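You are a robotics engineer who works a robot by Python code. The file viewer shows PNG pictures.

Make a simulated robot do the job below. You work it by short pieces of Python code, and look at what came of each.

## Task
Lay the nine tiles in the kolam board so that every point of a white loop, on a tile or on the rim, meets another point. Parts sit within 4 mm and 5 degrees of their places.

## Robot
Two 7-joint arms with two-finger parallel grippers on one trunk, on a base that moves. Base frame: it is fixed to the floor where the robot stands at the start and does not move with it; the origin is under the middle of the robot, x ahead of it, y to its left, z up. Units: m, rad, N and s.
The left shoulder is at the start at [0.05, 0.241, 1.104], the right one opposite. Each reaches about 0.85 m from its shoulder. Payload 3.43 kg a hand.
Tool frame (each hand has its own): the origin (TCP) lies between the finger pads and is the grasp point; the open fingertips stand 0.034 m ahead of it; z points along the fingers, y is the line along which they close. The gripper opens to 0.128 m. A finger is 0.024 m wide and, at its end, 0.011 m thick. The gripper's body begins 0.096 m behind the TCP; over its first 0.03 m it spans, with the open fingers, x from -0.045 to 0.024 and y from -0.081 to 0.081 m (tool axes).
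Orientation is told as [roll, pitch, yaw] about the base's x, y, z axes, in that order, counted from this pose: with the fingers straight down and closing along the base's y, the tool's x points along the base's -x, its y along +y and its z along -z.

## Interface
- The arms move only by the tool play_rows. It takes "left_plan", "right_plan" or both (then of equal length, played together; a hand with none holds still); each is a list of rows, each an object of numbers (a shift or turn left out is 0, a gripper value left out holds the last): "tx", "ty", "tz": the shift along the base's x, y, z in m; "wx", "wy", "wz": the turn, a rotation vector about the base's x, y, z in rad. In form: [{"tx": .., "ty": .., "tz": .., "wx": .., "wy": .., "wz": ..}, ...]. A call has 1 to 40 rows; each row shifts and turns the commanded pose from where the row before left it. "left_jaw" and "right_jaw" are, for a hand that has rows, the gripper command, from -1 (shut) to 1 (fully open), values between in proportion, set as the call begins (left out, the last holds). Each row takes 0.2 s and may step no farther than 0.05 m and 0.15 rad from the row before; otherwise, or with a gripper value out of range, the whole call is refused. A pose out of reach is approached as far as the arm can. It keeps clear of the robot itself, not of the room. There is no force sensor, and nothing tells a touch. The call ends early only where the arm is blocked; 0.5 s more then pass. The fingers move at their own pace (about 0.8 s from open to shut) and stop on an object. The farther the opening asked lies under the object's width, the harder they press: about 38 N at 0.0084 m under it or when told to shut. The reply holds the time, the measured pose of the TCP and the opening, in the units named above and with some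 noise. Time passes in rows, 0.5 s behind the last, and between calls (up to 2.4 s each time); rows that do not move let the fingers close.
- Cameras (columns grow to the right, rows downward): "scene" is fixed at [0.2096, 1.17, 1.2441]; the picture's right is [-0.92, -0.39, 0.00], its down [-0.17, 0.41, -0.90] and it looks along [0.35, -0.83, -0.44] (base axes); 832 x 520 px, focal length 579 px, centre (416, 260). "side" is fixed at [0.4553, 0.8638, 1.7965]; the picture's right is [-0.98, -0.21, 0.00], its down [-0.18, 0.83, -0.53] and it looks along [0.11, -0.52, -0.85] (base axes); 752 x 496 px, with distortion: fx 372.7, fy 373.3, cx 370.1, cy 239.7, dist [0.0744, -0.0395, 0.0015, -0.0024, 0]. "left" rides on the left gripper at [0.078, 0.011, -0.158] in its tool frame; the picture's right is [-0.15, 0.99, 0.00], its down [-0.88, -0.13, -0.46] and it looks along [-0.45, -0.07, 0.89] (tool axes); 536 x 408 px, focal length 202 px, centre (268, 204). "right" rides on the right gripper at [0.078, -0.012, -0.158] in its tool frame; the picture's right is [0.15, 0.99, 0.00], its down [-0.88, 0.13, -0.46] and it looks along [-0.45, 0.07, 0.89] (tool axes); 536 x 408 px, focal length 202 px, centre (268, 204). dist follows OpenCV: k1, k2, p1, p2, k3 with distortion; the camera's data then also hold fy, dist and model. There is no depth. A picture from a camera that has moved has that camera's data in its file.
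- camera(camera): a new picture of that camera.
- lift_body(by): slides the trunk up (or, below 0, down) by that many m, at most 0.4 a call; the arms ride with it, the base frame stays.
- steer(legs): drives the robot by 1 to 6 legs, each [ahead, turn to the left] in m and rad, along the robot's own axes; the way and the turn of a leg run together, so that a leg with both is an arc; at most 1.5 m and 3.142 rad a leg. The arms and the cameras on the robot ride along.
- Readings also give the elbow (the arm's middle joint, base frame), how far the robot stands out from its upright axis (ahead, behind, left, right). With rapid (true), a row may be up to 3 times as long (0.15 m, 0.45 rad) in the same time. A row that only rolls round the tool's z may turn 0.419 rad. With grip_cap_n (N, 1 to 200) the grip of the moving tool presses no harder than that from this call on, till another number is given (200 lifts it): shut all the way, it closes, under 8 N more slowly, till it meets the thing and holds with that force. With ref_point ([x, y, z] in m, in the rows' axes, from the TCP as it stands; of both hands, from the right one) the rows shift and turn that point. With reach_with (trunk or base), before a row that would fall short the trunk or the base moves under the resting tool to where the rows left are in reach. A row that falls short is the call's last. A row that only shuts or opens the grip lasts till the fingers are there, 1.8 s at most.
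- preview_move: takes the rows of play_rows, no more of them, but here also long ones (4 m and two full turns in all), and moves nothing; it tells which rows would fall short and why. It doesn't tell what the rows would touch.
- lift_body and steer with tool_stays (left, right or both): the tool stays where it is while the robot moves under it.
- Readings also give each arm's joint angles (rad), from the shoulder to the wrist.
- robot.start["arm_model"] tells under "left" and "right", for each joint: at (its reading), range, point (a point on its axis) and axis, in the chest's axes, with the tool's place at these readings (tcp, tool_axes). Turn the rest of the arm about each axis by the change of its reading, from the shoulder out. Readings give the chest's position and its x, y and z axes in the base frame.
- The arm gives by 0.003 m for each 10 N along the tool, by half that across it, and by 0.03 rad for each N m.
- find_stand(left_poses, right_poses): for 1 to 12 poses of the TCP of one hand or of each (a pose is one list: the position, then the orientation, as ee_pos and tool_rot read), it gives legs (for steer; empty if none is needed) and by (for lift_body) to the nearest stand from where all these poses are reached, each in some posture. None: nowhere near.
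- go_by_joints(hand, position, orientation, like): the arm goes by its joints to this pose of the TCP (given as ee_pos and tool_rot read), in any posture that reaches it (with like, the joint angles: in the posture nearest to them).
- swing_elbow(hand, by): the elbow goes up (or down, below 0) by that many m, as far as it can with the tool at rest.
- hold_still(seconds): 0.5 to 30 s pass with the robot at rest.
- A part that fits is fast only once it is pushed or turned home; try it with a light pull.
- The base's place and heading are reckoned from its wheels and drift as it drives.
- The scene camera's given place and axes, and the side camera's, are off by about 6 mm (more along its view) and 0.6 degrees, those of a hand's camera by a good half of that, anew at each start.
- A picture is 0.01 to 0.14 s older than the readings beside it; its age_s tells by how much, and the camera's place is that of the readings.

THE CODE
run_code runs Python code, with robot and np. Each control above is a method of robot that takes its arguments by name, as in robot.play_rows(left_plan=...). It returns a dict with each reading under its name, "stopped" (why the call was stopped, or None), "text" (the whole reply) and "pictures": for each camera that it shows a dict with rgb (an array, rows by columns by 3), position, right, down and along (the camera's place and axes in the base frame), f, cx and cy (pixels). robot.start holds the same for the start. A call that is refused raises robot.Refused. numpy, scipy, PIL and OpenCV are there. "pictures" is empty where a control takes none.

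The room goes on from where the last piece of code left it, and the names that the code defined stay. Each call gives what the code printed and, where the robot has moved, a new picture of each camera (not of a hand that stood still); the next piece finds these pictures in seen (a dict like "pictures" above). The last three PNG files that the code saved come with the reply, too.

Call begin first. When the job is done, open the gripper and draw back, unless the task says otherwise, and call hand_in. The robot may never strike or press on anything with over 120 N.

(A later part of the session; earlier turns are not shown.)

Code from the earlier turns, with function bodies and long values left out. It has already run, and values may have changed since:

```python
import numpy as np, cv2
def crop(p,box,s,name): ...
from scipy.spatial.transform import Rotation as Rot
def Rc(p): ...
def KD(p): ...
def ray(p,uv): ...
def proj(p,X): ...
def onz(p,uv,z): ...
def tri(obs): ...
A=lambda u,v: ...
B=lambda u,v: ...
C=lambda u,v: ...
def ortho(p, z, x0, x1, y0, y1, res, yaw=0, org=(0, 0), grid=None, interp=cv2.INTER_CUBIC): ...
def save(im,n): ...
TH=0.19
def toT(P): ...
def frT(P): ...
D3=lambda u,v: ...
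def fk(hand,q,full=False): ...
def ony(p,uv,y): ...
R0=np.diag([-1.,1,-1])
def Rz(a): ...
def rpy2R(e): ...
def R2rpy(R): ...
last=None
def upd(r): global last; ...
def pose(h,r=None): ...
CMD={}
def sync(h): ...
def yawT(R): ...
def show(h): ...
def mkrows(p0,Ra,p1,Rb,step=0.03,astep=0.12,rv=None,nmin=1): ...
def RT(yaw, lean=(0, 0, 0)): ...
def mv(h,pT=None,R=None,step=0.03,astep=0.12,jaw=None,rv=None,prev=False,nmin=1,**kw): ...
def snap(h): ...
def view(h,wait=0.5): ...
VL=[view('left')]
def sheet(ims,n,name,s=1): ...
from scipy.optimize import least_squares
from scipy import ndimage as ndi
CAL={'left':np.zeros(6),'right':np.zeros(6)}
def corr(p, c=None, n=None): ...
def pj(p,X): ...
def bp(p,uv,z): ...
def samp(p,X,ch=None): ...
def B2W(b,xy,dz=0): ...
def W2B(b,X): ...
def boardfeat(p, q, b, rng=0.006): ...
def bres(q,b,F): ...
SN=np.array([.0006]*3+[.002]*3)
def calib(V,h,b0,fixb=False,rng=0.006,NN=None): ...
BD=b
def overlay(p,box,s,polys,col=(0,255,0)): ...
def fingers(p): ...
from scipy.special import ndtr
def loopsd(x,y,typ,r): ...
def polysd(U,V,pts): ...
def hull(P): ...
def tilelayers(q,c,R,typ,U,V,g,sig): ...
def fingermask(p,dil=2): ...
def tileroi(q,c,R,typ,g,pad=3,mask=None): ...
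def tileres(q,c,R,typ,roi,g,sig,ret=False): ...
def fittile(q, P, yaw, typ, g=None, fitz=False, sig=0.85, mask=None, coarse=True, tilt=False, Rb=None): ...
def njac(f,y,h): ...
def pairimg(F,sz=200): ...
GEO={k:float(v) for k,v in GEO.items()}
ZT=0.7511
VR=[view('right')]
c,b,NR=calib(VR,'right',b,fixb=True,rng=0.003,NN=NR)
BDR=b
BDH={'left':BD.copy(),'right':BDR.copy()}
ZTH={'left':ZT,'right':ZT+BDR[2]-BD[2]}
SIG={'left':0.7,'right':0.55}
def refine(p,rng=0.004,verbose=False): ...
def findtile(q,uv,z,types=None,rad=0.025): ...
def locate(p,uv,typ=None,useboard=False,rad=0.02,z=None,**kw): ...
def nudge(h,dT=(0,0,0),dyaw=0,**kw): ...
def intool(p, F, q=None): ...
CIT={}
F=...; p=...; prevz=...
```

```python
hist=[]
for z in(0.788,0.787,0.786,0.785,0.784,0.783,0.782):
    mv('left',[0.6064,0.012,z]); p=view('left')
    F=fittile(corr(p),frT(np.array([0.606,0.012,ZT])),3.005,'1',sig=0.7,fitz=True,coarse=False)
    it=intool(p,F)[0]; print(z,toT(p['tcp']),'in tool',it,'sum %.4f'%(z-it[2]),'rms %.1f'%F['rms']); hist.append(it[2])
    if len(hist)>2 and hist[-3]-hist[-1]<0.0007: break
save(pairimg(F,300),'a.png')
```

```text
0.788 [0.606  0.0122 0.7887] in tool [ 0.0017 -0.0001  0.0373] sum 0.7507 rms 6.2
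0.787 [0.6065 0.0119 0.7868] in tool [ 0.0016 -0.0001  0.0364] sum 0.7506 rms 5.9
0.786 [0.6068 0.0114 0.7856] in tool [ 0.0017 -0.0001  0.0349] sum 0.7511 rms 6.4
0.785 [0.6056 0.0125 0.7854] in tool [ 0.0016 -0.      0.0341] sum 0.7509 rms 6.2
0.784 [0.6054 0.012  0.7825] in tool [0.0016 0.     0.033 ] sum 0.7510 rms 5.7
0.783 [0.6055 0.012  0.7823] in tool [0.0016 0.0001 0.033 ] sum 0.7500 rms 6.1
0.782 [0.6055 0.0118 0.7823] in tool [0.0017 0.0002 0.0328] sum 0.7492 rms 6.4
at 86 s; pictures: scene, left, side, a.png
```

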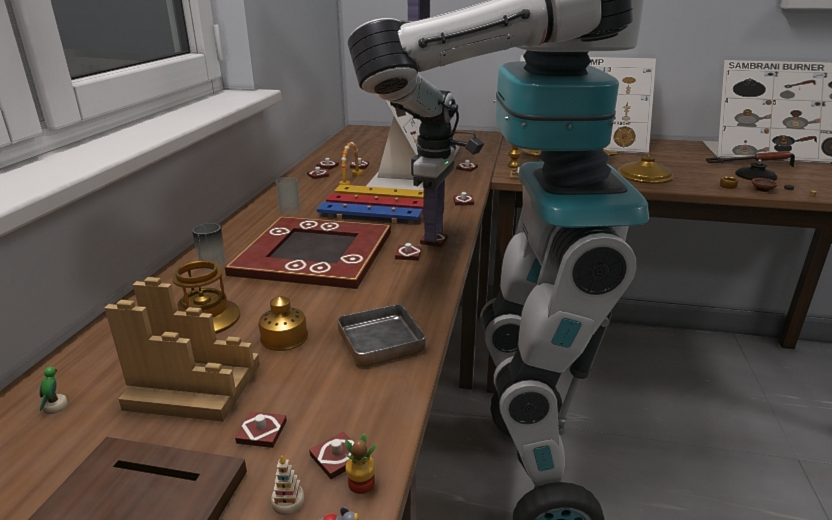

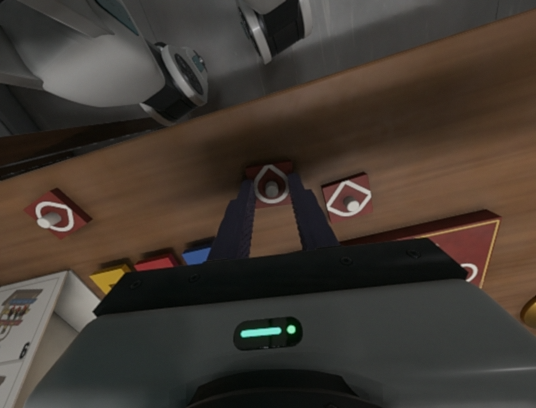

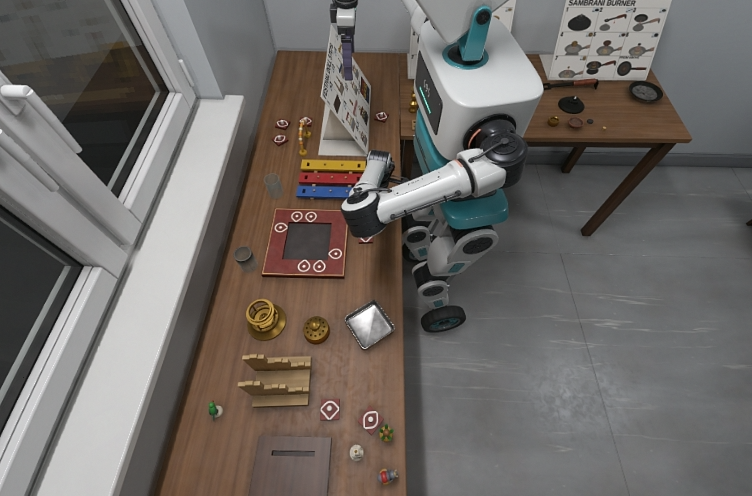

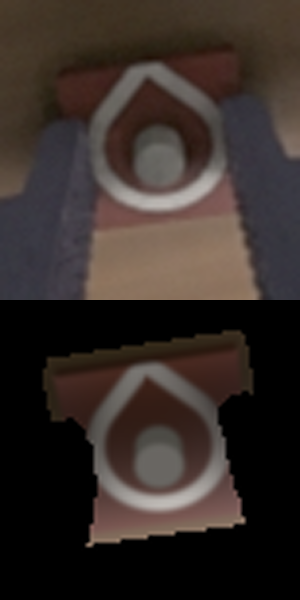

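```python
def fitheld(p,H,tilt=False,q=None,fitz=True,coarse=False,mask=None):
    # H: (centre in tool, R in tool, type)
    q=q or corr(p); pc,Rcam=CIT[p['hand']]; Rq=Rc(q)
    c=q['position']+Rq@(Rcam.T@(H[0]-pc)); R=Rq@Rcam.T@H[1]
    F=fittile(q,c,0,H[2],sig=SIG[p['hand']],fitz=fitz,coarse=coarse,tilt=tilt,Rb=R@Rz(-TH),mask=mask)
    F['yaw']=(np.arctan2(F['R'][1,0],F['R'][0,0])-TH)%(2*np.pi)
    F['H']=(*intool(p,F,q),H[2]); return F
def hs(H): return 'in tool %s rot %s'%(np.round(H[0]*1e3,2),np.round(Rot.from_matrix(H[1]@R0).as_euler('zyx'),4))
def grip(h,jaw,cap=None,n=1):
    kw={h+'_plan':[{'tx':0.}]*n,h+'_jaw':jaw}
    if cap: kw['grip_cap_n']=cap
    return upd(robot.play_rows(**kw))
mv('left',[0.6050,0.0122,0.7865]); p=view('left')
F=fittile(corr(p),frT(np.array([0.606,0.012,ZT])),3.005,'1',sig=0.7,fitz=True,coarse=False)
H=(*intool(p,F),'1'); print(hs(H))
grip('left',-1,20); p=view('left'); show('left'); F=fitheld(p,H); print(hs(F['H']),F['rms']); im=[pairimg(F,300)]
nudge('left',(0,0,0.03),step=0.01); p=view('left'); show('left'); F=fitheld(p,H); print(hs(F['H']),F['rms']); im.append(pairimg(F,300))
F=fitheld(p,H,tilt=True); print(hs(F['H']),F['rms']); im.append(pairimg(F,300))
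sheet(im,3,'a.png')
```

```text
in tool [ 0.54  0.39 35.19] rot [3.1397 0.0016 0.0017]
left T [0.6045 0.0108 0.7859] rp [ 0.002 -0.001] yawT -0.138 w 0.0111 q [1.374, 0.161, -2.075, 1.991, -1.997, 1.183, -1.52] el [0.6391 0.2872 1.1443] chestz 1.214
in tool [ 0.21 -0.28 36.16] rot [-3.1334  0.0016  0.0017] 5.064779141161615
left T [0.6048 0.0122 0.8175] rp [ 0.002 -0.001] yawT -0.138 w 0.0111 q [1.433, 0.18, -2.026, 2.054, -1.936, 1.223, -1.515] el [0.6393 0.2867 1.1635] chestz 1.214
in tool [-0.04 -0.29 36.89] rot [-3.1391  0.0016  0.0017] 4.9206836452643925
in tool [-0.51 -0.29 38.35] rot [ 3.1409 -0.0369  0.0172] 4.888757471290345
at 91 s; pictures: scene, left, side, a.png
```

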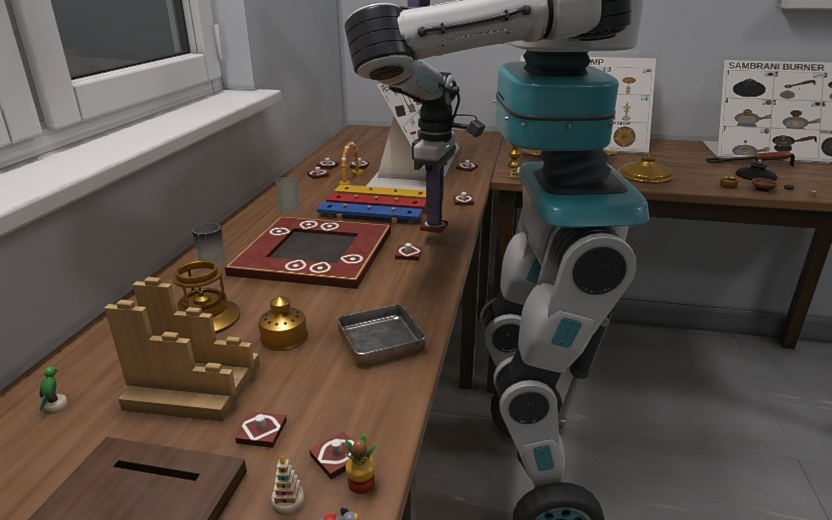

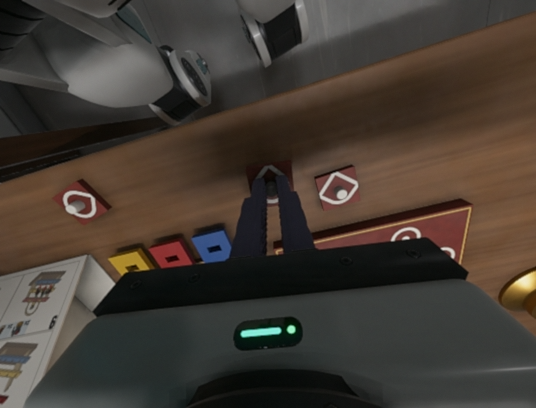

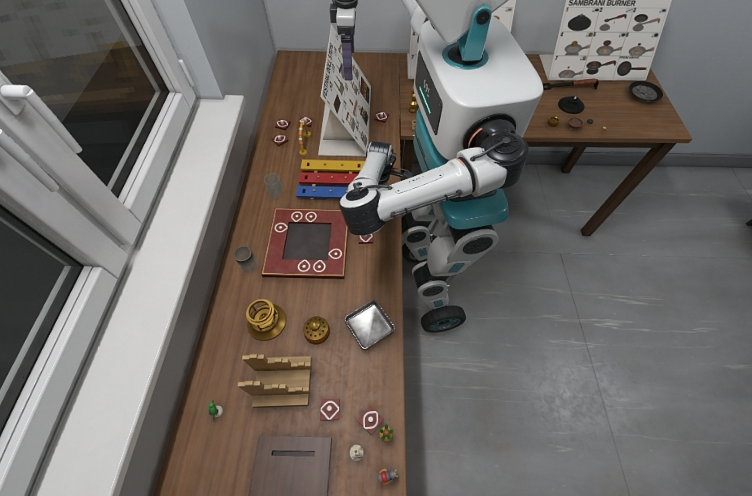

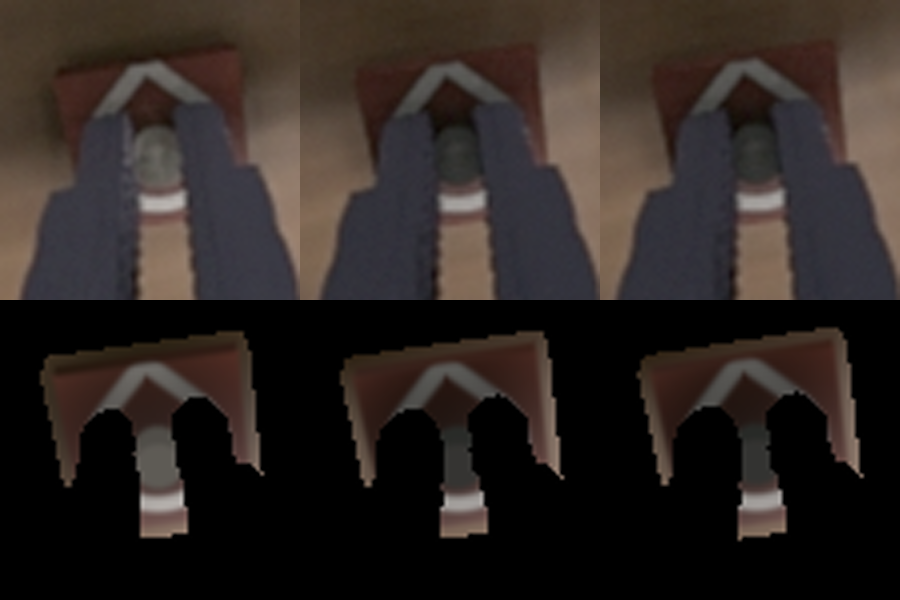

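```python
def wrap(a): return (a+np.pi)%(2*np.pi)-np.pi
def tgt(h,xy,ang,dz):
    b=BDH[h]; return B2W(b,np.array(xy,float),dz)[0], Rz(TH+b[3]+ang)
def toolfor(H,c,R):
    Rt=R@H[1].T; return c-Rt@H[0],Rt
def measure(h,H,wait=0.5,pr=True):
    p=view(h,wait); q,n,info=refine(p); F=fitheld(p,H,q=q,fitz=False)
    b=BDH[h]; xy=W2B(b,F['c']); ang=F['yaw']-b[3]; dz=F['c'][2]-b[2]
    tl=Rz(-TH)@F['R'][:,2]
    if pr: print('xy mm',np.round(xy*1e3,2),'dz %.2f ang %.4f'%(dz*1e3,wrap(ang*4)/4),'tilt',np.round(tl[:2],4),info,'rms %.1f'%F['rms'],hs(F['H']))
    return dict(p=p,q=q,F=F,xy=xy,ang=ang,dz=dz,n=n,tilt=tl)
def servo(h,H,xy,ang,dz,tol=0.0003,atol=0.004,n=4,m=None):
    for i in range(n+1):
        if m is None or i>0: m=measure(h,H)
        e=np.array(xy)-m['xy']; ea=wrap(ang-m['ang']); ez=dz-m['dz']
        if (np.abs(e).max()<tol and abs(ea)<atol and abs(ez)<0.0008) or i==n: return m
        nudge(h,(e[0],e[1],ez),ea,step=0.005)
def level(H):
    a=np.arctan2((H[1]@R0)[1,0],(H[1]@R0)[0,0]); return (H[0],Rz(a)@R0,H[2])
F=fitheld(p,(np.array([0.0005,-0.0003,0.0352]),H[1],'1'),fitz=False); H=level(F['H']); print(hs(H))
c,R=tgt('left',(0.0472,0.0472),-np.pi/2,0.04); tp,Rt=toolfor(H,c,R)
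nudge('left',(0,0,0.02)); mv('left',toT(tp),Rt,step=0.02)
c,R=tgt('left',(0.0472,0.0472),-np.pi/2,0.013); tp,Rt=toolfor(H,c,R); mv('left',toT(tp),Rt,step=0.01); show('left')
m=servo('left',H,(0.0472,0.0472),-np.pi/2,0.013)
save(pairimg(m['F'],300),'a.png'); crop(m['p'],(170,60,370,260),5,'b.png')
```

```text
in tool [ 0.67 -0.22 35.2 ] rot [-3.1401  0.     -0.    ]
left T [0.8825 0.1596 0.808 ] rp [0.002 0.001] yawT 1.555 w 0.0 q [1.361, 0.204, -1.805, 0.956, -1.581, 1.23, -1.014] el [0.6342 0.2952 1.1423] chestz 1.2139
xy mm [44.9 35.3] dz 13.72 ang -0.0144 tilt [ 0.0009 -0.0002] (4, 30, 0.22) rms 6.3 in tool [12.05  3.12 35.2 ] rot [-3.1285  0.     -0.    ]
xy mm [45.09 52.56] dz 13.44 ang -0.0600 tilt [ 0.0017 -0.0005] (4, 28, 0.26) rms 8.0 in tool [ 6.64  3.3  35.2 ] rot [-3.0643  0.     -0.    ]
xy mm [56.71 50.47] dz 12.97 ang -0.0754 tilt [0.0011 0.0004] (4, 29, 0.2) rms 5.5 in tool [ 3.45 -6.15 35.19] rot [-2.9904  0.     -0.    ]
xy mm [40.24 39.24] dz 12.91 ang 0.2551 tilt [0.0004 0.0001] (4, 30, 0.21) rms 5.3 in tool [10.9   2.53 35.2 ] rot [ 3.0353  0.     -0.    ]
xy mm [44.44 52.09] dz 11.82 ang -0.2251 tilt [ 0.0022 -0.    ] (4, 28, 0.26) rms 8.1 in tool [ 5.93  2.98 35.21] rot [-3.0207  0.     -0.    ]
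at 103 s; pictures: scene, left, side, a.png, b.png
```

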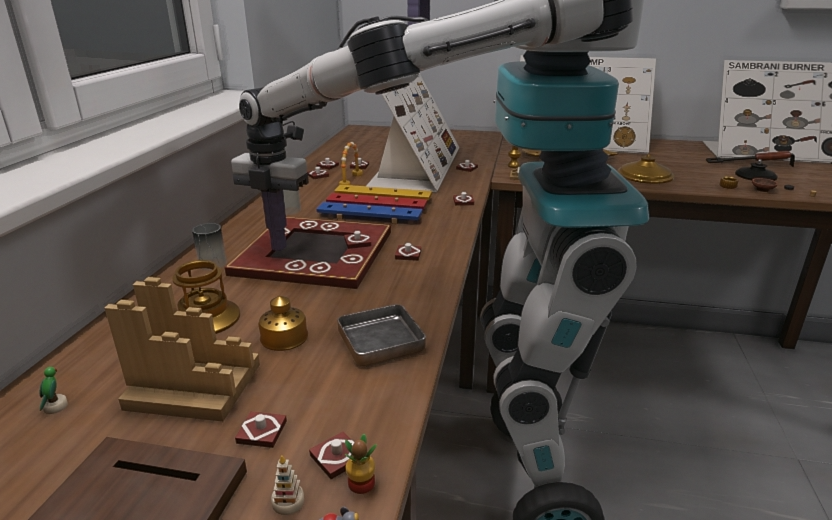

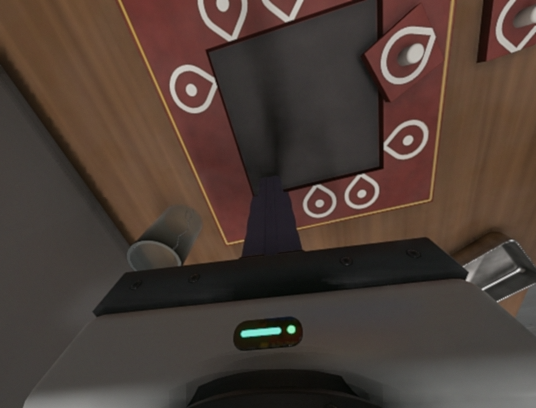

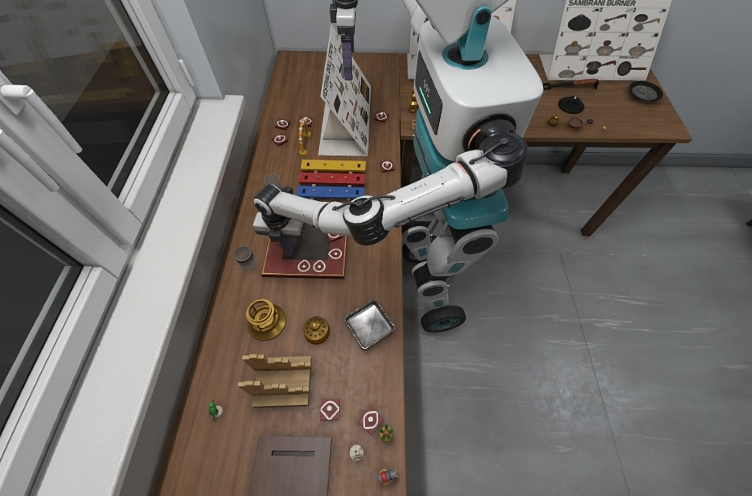

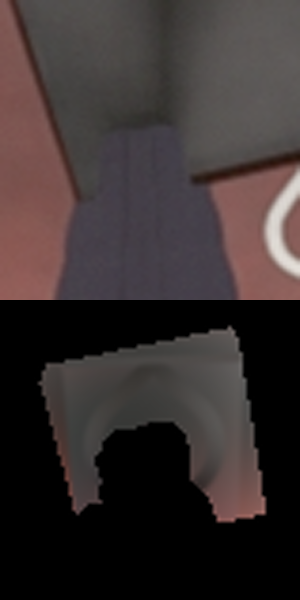

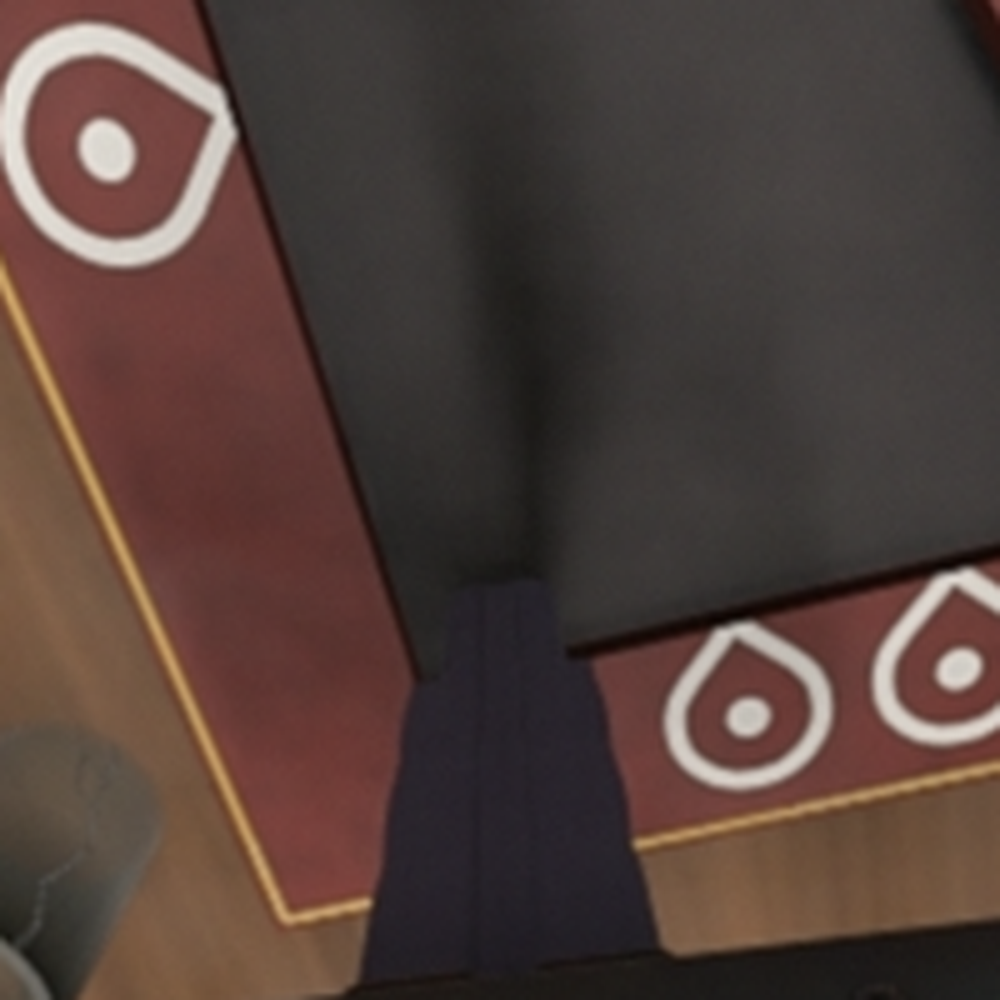

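```python
print(toT(bp(m['q'],[408,54],BD[2]+0.009)[0]))
nudge('left',(0,0,0.05)); mv('left',[0.76,0.09,0.85],RT(0.9),jaw=-0.45); p=view('left'); q,n,info=refine(p); print(n*1e3,info)
uv=toT(bp(m['q'],[408,54],BD[2]+0.009)[0])[:2]
F=locate(p,uv,useboard=True,z=BD[2]+0.009,fitz=True); save(pairimg(F,300),'a.png')
crop(robot.camera(camera='scene')['pictures']['scene'],(300,170,460,280),7,'b.png')
```

```text
[0.7456 0.0881 0.7682]
[-0.2561 -0.5779  0.8166  0.3197  0.4423 -0.0134] (3, 32, 0.21)
tile [('1', 0.92), ('0', 0.84), ('L', 0.83)] [0.7485 0.0888 0.7698] yaw 3.5879 rms 7.4
at 106 s; pictures: scene, left, side, a.png, b.png
```

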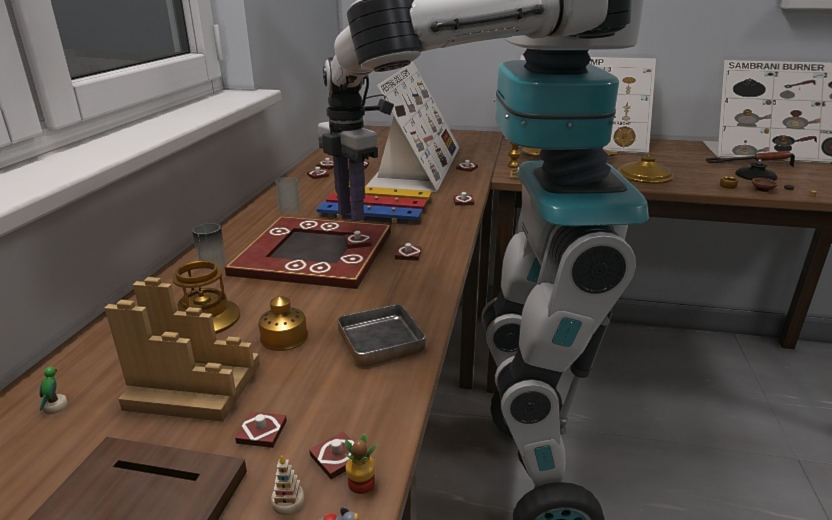

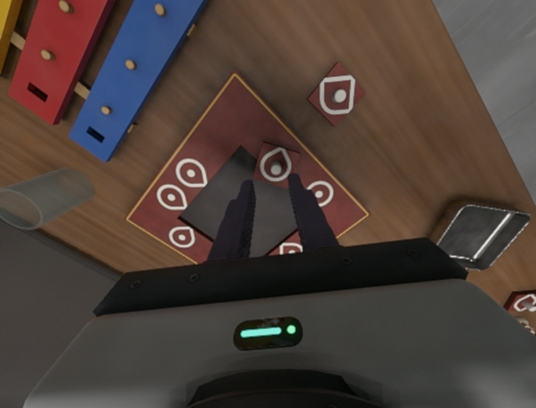

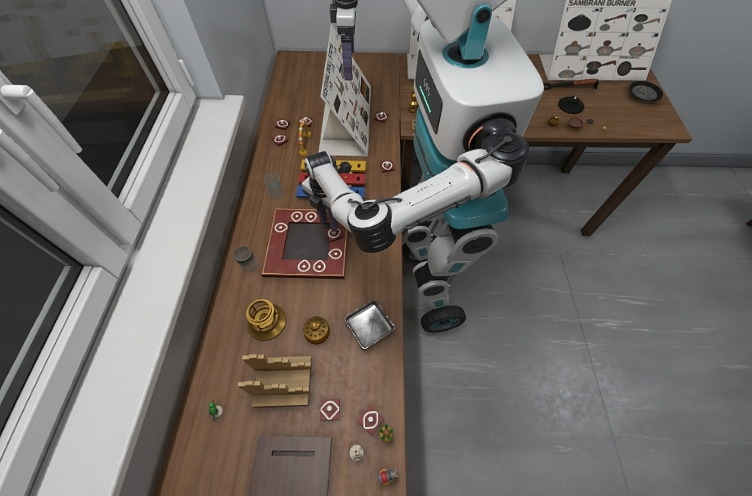

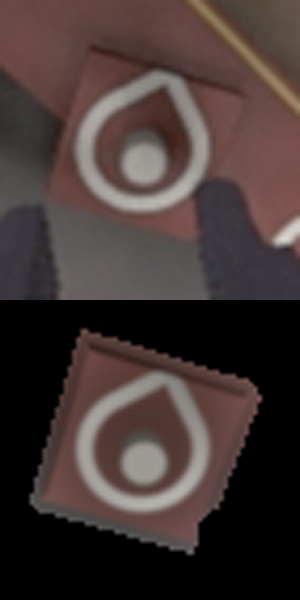

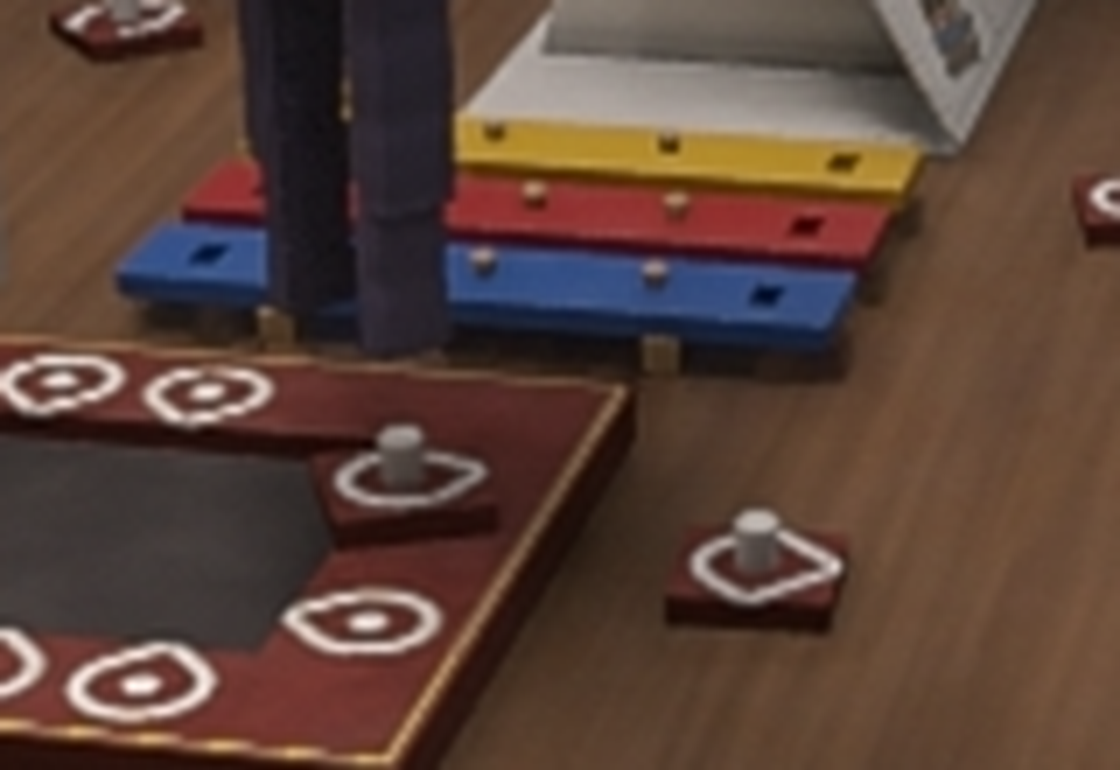

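```python
ZTOUCH={'left':0.033}
def center(h,F,zin,n=3,tol=0.0005,xin=0.0):
    # bring the knob to the middle of the pads, with the tile's top zin ahead of the TCP
    c=F['c'].copy()
    for i in range(n+1):
        p=view(h); F=fittile(corr(p),c,F['yaw'],F['typ'],sig=SIG[h],fitz=True,coarse=(i==0)); c=F['c']
        H=(*intool(p,F),F['typ']); e=H[0]-[xin,0,zin]; print(hs(H),'rms %.1f'%F['rms'])
        if np.abs(e).max()<tol or i==n: return F,H,p
        nudge(h,toT(CMD[h][1]@e),step=0.006)
yw=F['yaw']-np.pi
mv('left',[F['T'][0],F['T'][1],0.84],RT(yw)); mv('left',[F['T'][0],F['T'][1],F['T'][2]+0.04],step=0.01)
F,H,p=center('left',F,0.0338)
grip('left',-1,20); p=view('left'); P0=[p]; print(p['w'],hs(fitheld(p,H)['H']))
nudge('left',(0,0,0.003))
for i in range(8):
    p=view('left',1.5); P0.append(p); print(last['t'],p['w'],hs(fitheld(p,H)['H']))
sheet([(255*(cv2.resize(p['rgb'][150:220,235:305],None,fx=4,fy=4,interpolation=cv2.INTER_CUBIC)/255.)**.6).astype('u1') for p in P0],5,'a.png')
crop(robot.camera(camera='scene')['pictures']['scene'],(320,200,400,260),12,'b.png')
```

```text
in tool [-0.29  0.43 41.28] rot [ 3.1382  0.0036 -0.    ] rms 8.1
in tool [-0.12  0.38 34.02] rot [ 3.1333  0.0036 -0.0012] rms 7.8
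0.0112 in tool [-0.13  0.11 34.11] rot [ 3.1202  0.0036 -0.0012]
114.1 0.0112 in tool [-0.12  0.02 34.18] rot [ 3.1252  0.0036 -0.0012]
115.6 0.0112 in tool [-0.27 -0.03 34.51] rot [ 3.128   0.0036 -0.0012]
117.1 0.0112 in tool [-0.21 -0.11 34.34] rot [ 3.1364  0.0036 -0.0012]
118.6 0.0112 in tool [-0.03 -0.01 34.01] rot [ 3.1322  0.0036 -0.0012]
120.1 0.0112 in tool [-0.19 -0.08 34.37] rot [ 3.1345  0.0036 -0.0012]
121.6 0.0112 in tool [-0.25  0.05 34.48] rot [ 3.1214  0.0036 -0.0012]
123.1 0.0112 in tool [-0.18 -0.01 34.28] rot [ 3.1274  0.0036 -0.0012]
124.6 0.0112 in tool [-0.37  0.   34.68] rot [ 3.1248  0.0036 -0.0012]
at 125 s; pictures: scene, left, side, a.png, b.png
```

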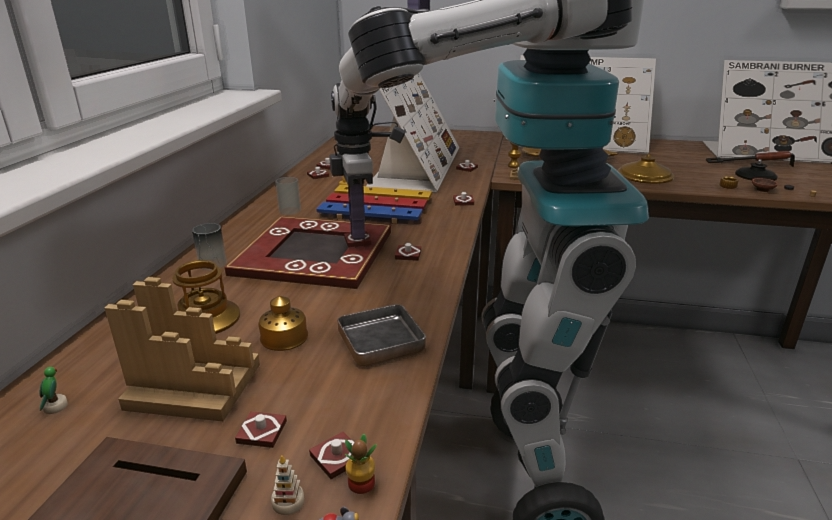

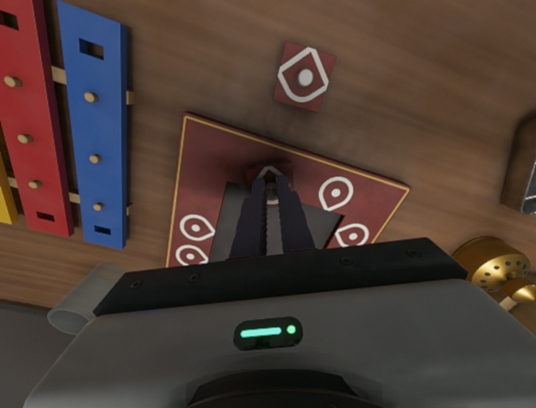

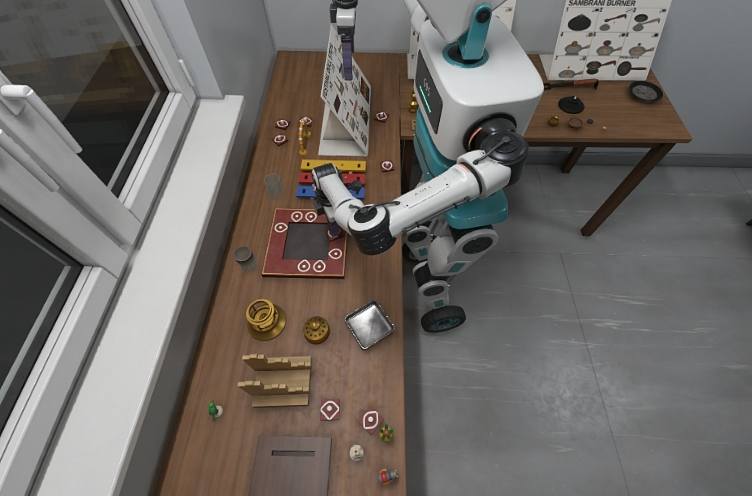

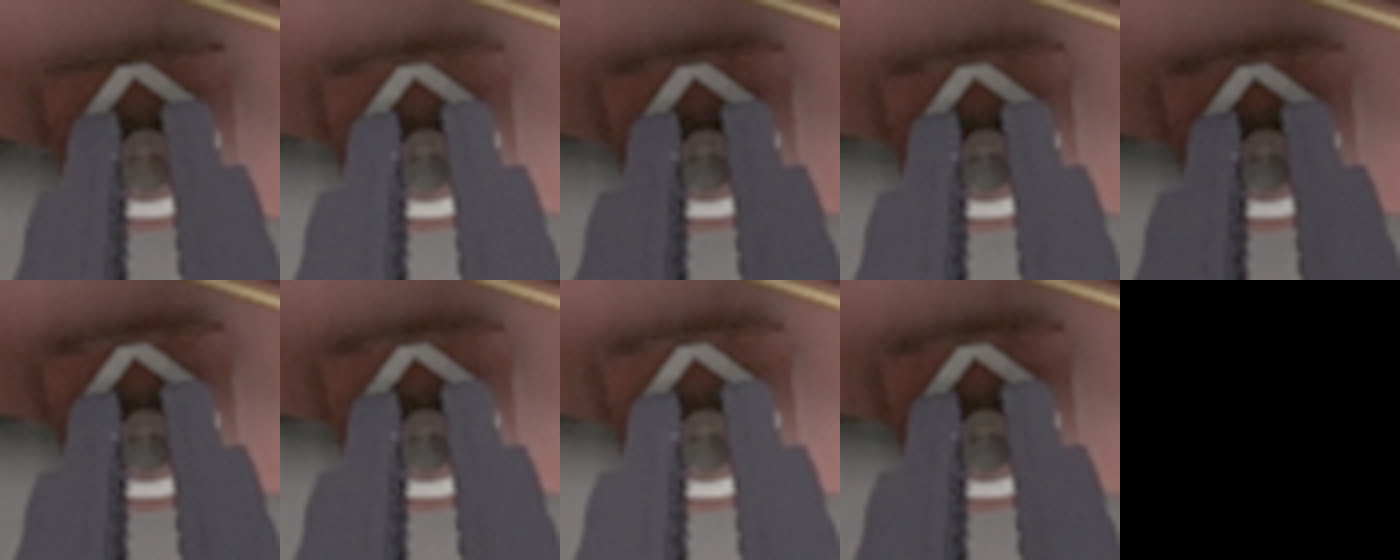

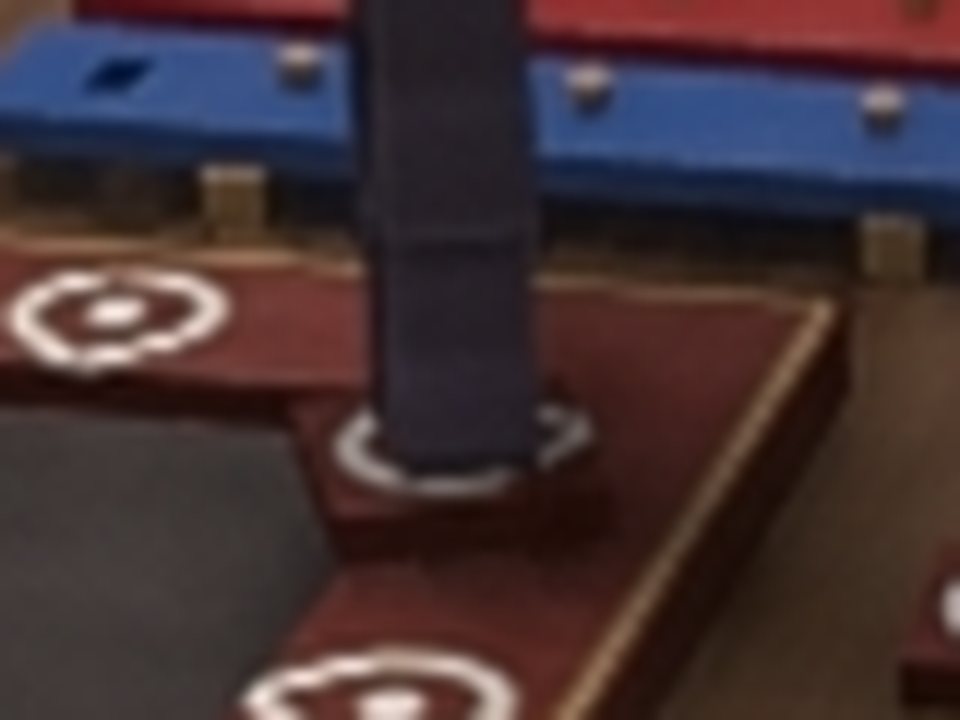

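```python
def held(h):
    w=last[h+'_grip_width']
    if not 0.008<w<0.014: raise RuntimeError('tile not held, w=%.4f'%w)
def carry(h,pT,R=None,H=None,seg=0.06,aseg=0.5,step=0.01,astep=0.07,rv=None,chk=True):
    p0,Ra=CMD[h]; p1=frT(np.array(pT,float)); R=Ra if R is None else R
    if rv is None: rv=Rot.from_matrix(R@Ra.T).as_rotvec()
    n=max(1,int(np.ceil(np.linalg.norm(p1-p0)/seg)),int(np.ceil(np.linalg.norm(rv)/aseg)))
    for i in range(1,n+1):
        mv(h,toT(p0+(p1-p0)*i/n),Rot.from_rotvec(rv*i/n).as_matrix()@Ra,step=step,astep=astep); held(h)
        if H is not None and chk:
            p=dict(snap(h)); p['hand']=h; p['tcp'],p['Rt']=pose(h); F=fitheld(p,H); print('  ',last[h+'_grip_width'],hs(F['H']),'rms %.1f'%F['rms'])
            if F['H'][0][2]>H[0][2]+0.003: raise RuntimeError('slipping')
H=level(fitheld(p,(np.array([-0.0001,0,0.0340]),H[1],'1'),fitz=False)['H']); print(hs(H))
c,R=tgt('left',(0.0472,0.0472),-np.pi/2,0.0145); tp,Rt=toolfor(H,c,R)
carry('left',toT(tp),Rt,H,seg=0.04,aseg=0.3)
def measure(h,H,wait=0.5,pr=True,_m=measure):
    m=_m(h,H,wait,pr); held(h); return m
m=measure('left',H); save(pairimg(m['F'],300),'a.png'); crop(m['p'],(170,60,370,260),5,'b.png')
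```

```text
in tool [-0.1   0.05 34.  ] rot [ 3.1258  0.     -0.    ]
   0.0112 in tool [-0.31 -0.4  34.56] rot [-3.1307  0.     -0.    ] rms 7.8
   0.0112 in tool [-0.11 -0.21 34.09] rot [-3.1393  0.     -0.    ] rms 6.9
   0.0112 in tool [-0.28 -0.07 34.53] rot [ 3.134  0.    -0.   ] rms 6.0
   0.0112 in tool [-0.29 -0.18 34.49] rot [ 3.1377  0.     -0.    ] rms 7.4
xy mm [45.05 46.99] dz 14.10 ang -0.0087 tilt [-0.0056 -0.0019] (4, 29, 0.23) rms 7.3 in tool [-0.12 -0.13 34.  ] rot [ 3.1366  0.     -0.    ]
at 130 s; pictures: scene, left, side, a.png, b.png
```

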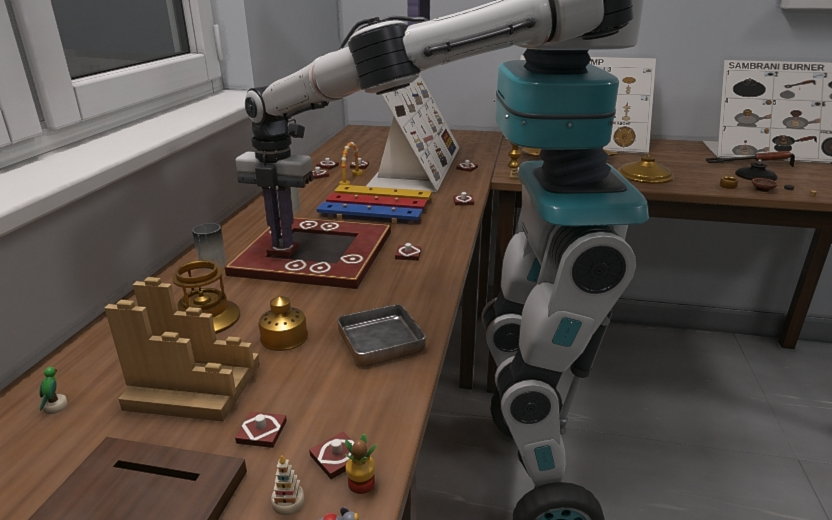

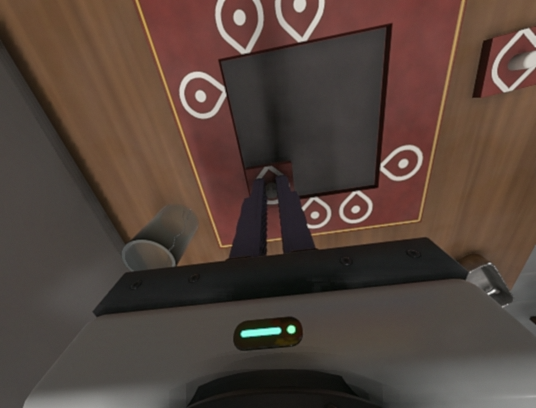

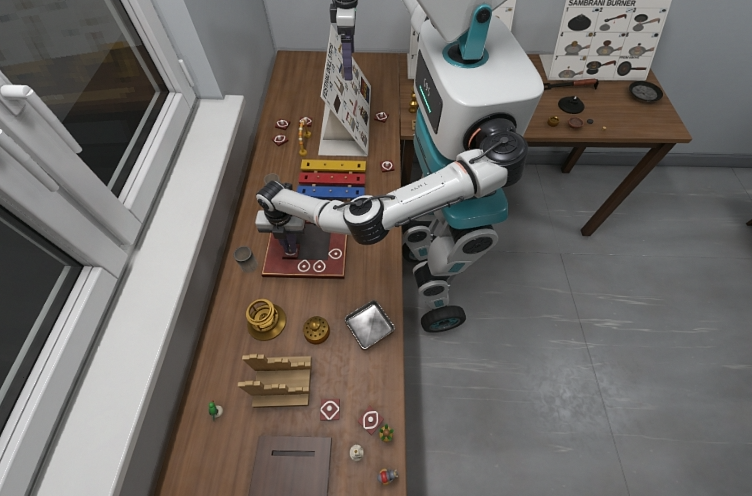

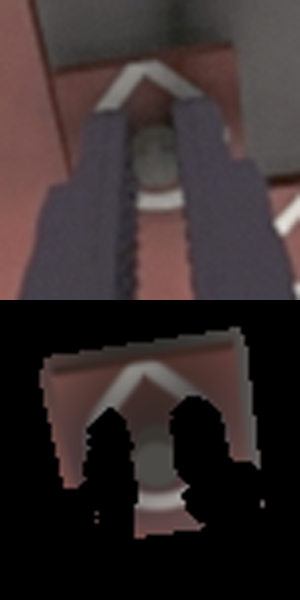

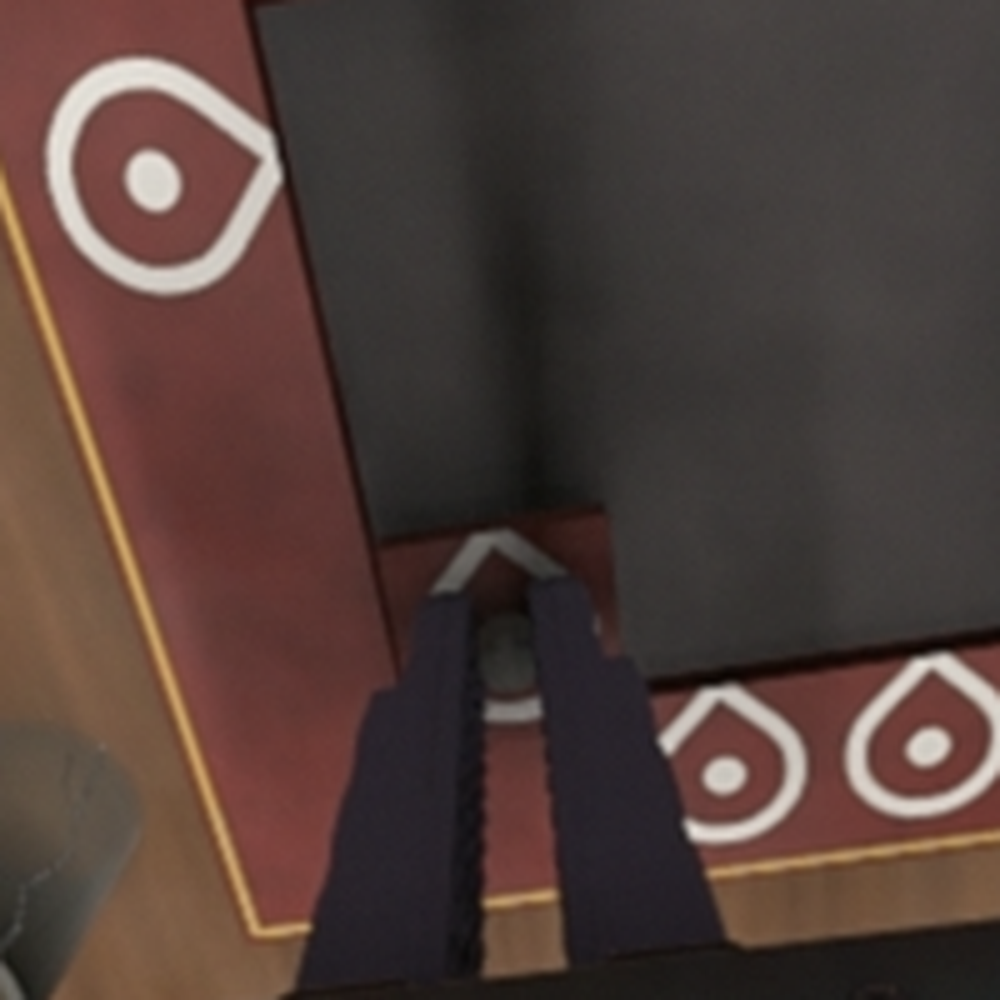

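```python
FM={'left':ndi.binary_dilation(np.mean([fingermask(p,1) for p in P0],0)>0.5,iterations=1)}
_fh=fitheld
def fitheld(p,H,**kw):
    if 'mask' not in kw and p['hand'] in FM and p.get('w',0.011)<0.014: kw['mask']=FM[p['hand']]
    return _fh(p,H,**kw)
m=servo('left',H,(0.0467,0.0467),-np.pi/2,0.012,tol=0.0005,atol=0.008,n=2)
nudge('left',(0,0,-0.005),step=0.003); m=measure('left',H)
nudge('left',(0,0,-0.005),step=0.003); m=measure('left',H)
print(hs(fitheld(m['p'],H)['H']))
save(pairimg(m['F'],300),'a.png'); crop(m['p'],(200,120,340,260),7,'b.png')
```

```text
xy mm [45.08 47.03] dz 14.16 ang -0.0097 tilt [-0.0056 -0.0019] (4, 29, 0.23) rms 7.2 in tool [-0.12 -0.14 34.  ] rot [ 3.1375  0.     -0.    ]
xy mm [47.24 46.35] dz 11.87 ang -0.0048 tilt [ 0.0033 -0.0001] (4, 29, 0.24) rms 6.6 in tool [-0.09 -0.18 34.  ] rot [ 3.1412  0.     -0.    ]
xy mm [47.28 46.54] dz 11.94 ang -0.0042 tilt [ 0.0031 -0.0002] (4, 29, 0.23) rms 7.1 in tool [-0.1  -0.18 34.  ] rot [ 3.1407  0.     -0.    ]
xy mm [47.37 46.52] dz 6.94 ang -0.0053 tilt [ 0.0034 -0.0002] (4, 27, 0.24) rms 7.0 in tool [-0.12 -0.22 34.  ] rot [-3.1413  0.     -0.    ]
xy mm [47.35 46.52] dz 1.96 ang -0.0035 tilt [ 0.0032 -0.0001] (4, 27, 0.22) rms 7.3 in tool [-0.11 -0.16 34.  ] rot [ 3.1397  0.     -0.    ]
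in tool [-0.12 -0.16 34.05] rot [ 3.1397  0.     -0.    ]
at 135 s; pictures: scene, left, side, a.png, b.png
```

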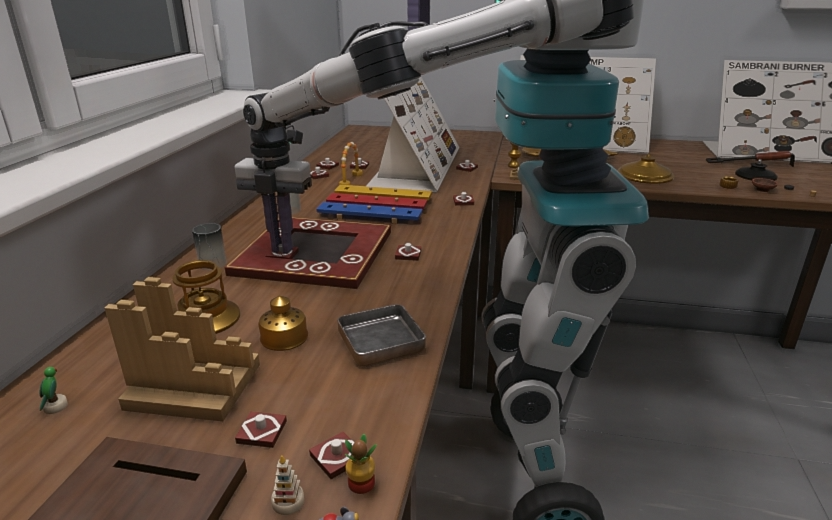

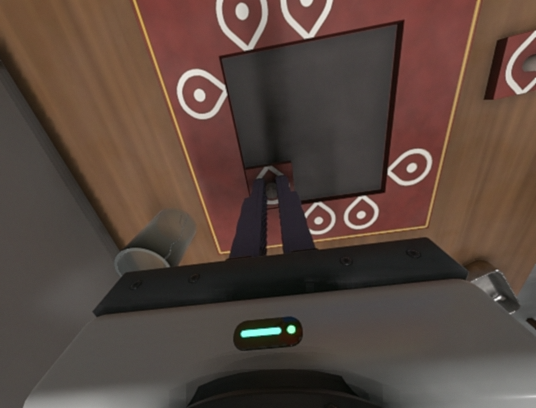

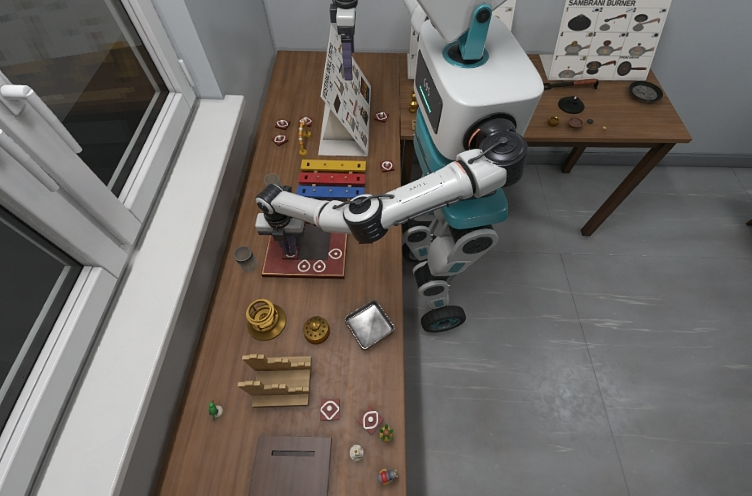

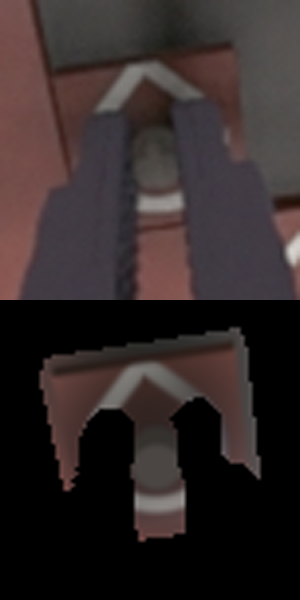

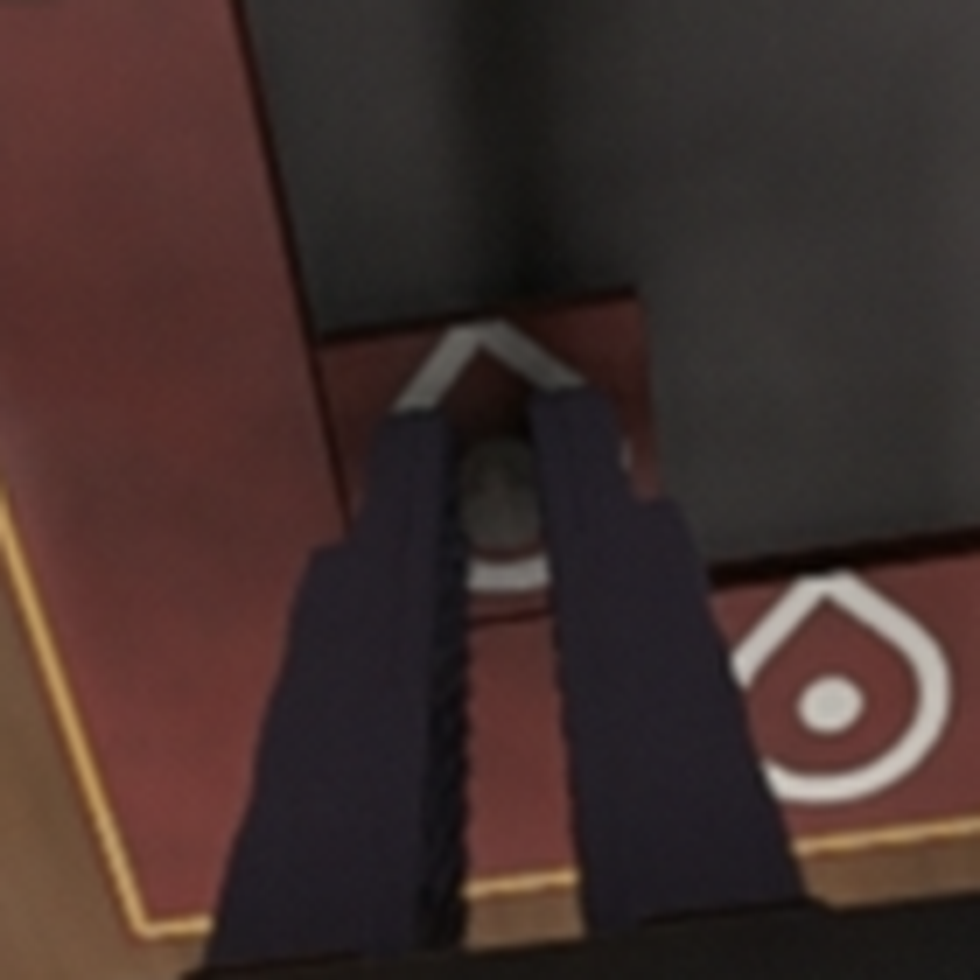

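```python
nudge('left',(0.0010,0.0018,0),0.003); m=measure('left',H)
nudge('left',(0,0,-0.0012)); m=measure('left',H)
nudge('left',(0,0,-0.0010)); m=measure('left',H)
nudge('left',(0,0,-0.0006)); m=measure('left',H)
```

```text
xy mm [48.29 48.06] dz 1.72 ang 0.0032 tilt [ 0.003 -0.   ] (4, 27, 0.23) rms 6.7 in tool [-0.11 -0.22 34.  ] rot [-3.1414  0.     -0.    ]
xy mm [48.23 48.09] dz 1.44 ang 0.0040 tilt [ 0.003 -0.   ] (4, 27, 0.23) rms 6.8 in tool [-0.11 -0.19 34.  ] rot [ 3.141  0.    -0.   ]
xy mm [48.19 48.05] dz 0.12 ang 0.0047 tilt [0.0031 0.0007] (4, 27, 0.25) rms 6.9 in tool [-0.11 -0.19 34.  ] rot [ 3.1403  0.     -0.    ]
xy mm [48.29 48.13] dz 0.04 ang 0.0036 tilt [0.0026 0.0003] (4, 27, 0.25) rms 6.7 in tool [-0.11 -0.22 34.  ] rot [-3.1414  0.     -0.    ]
at 138 s; pictures: scene, side
```

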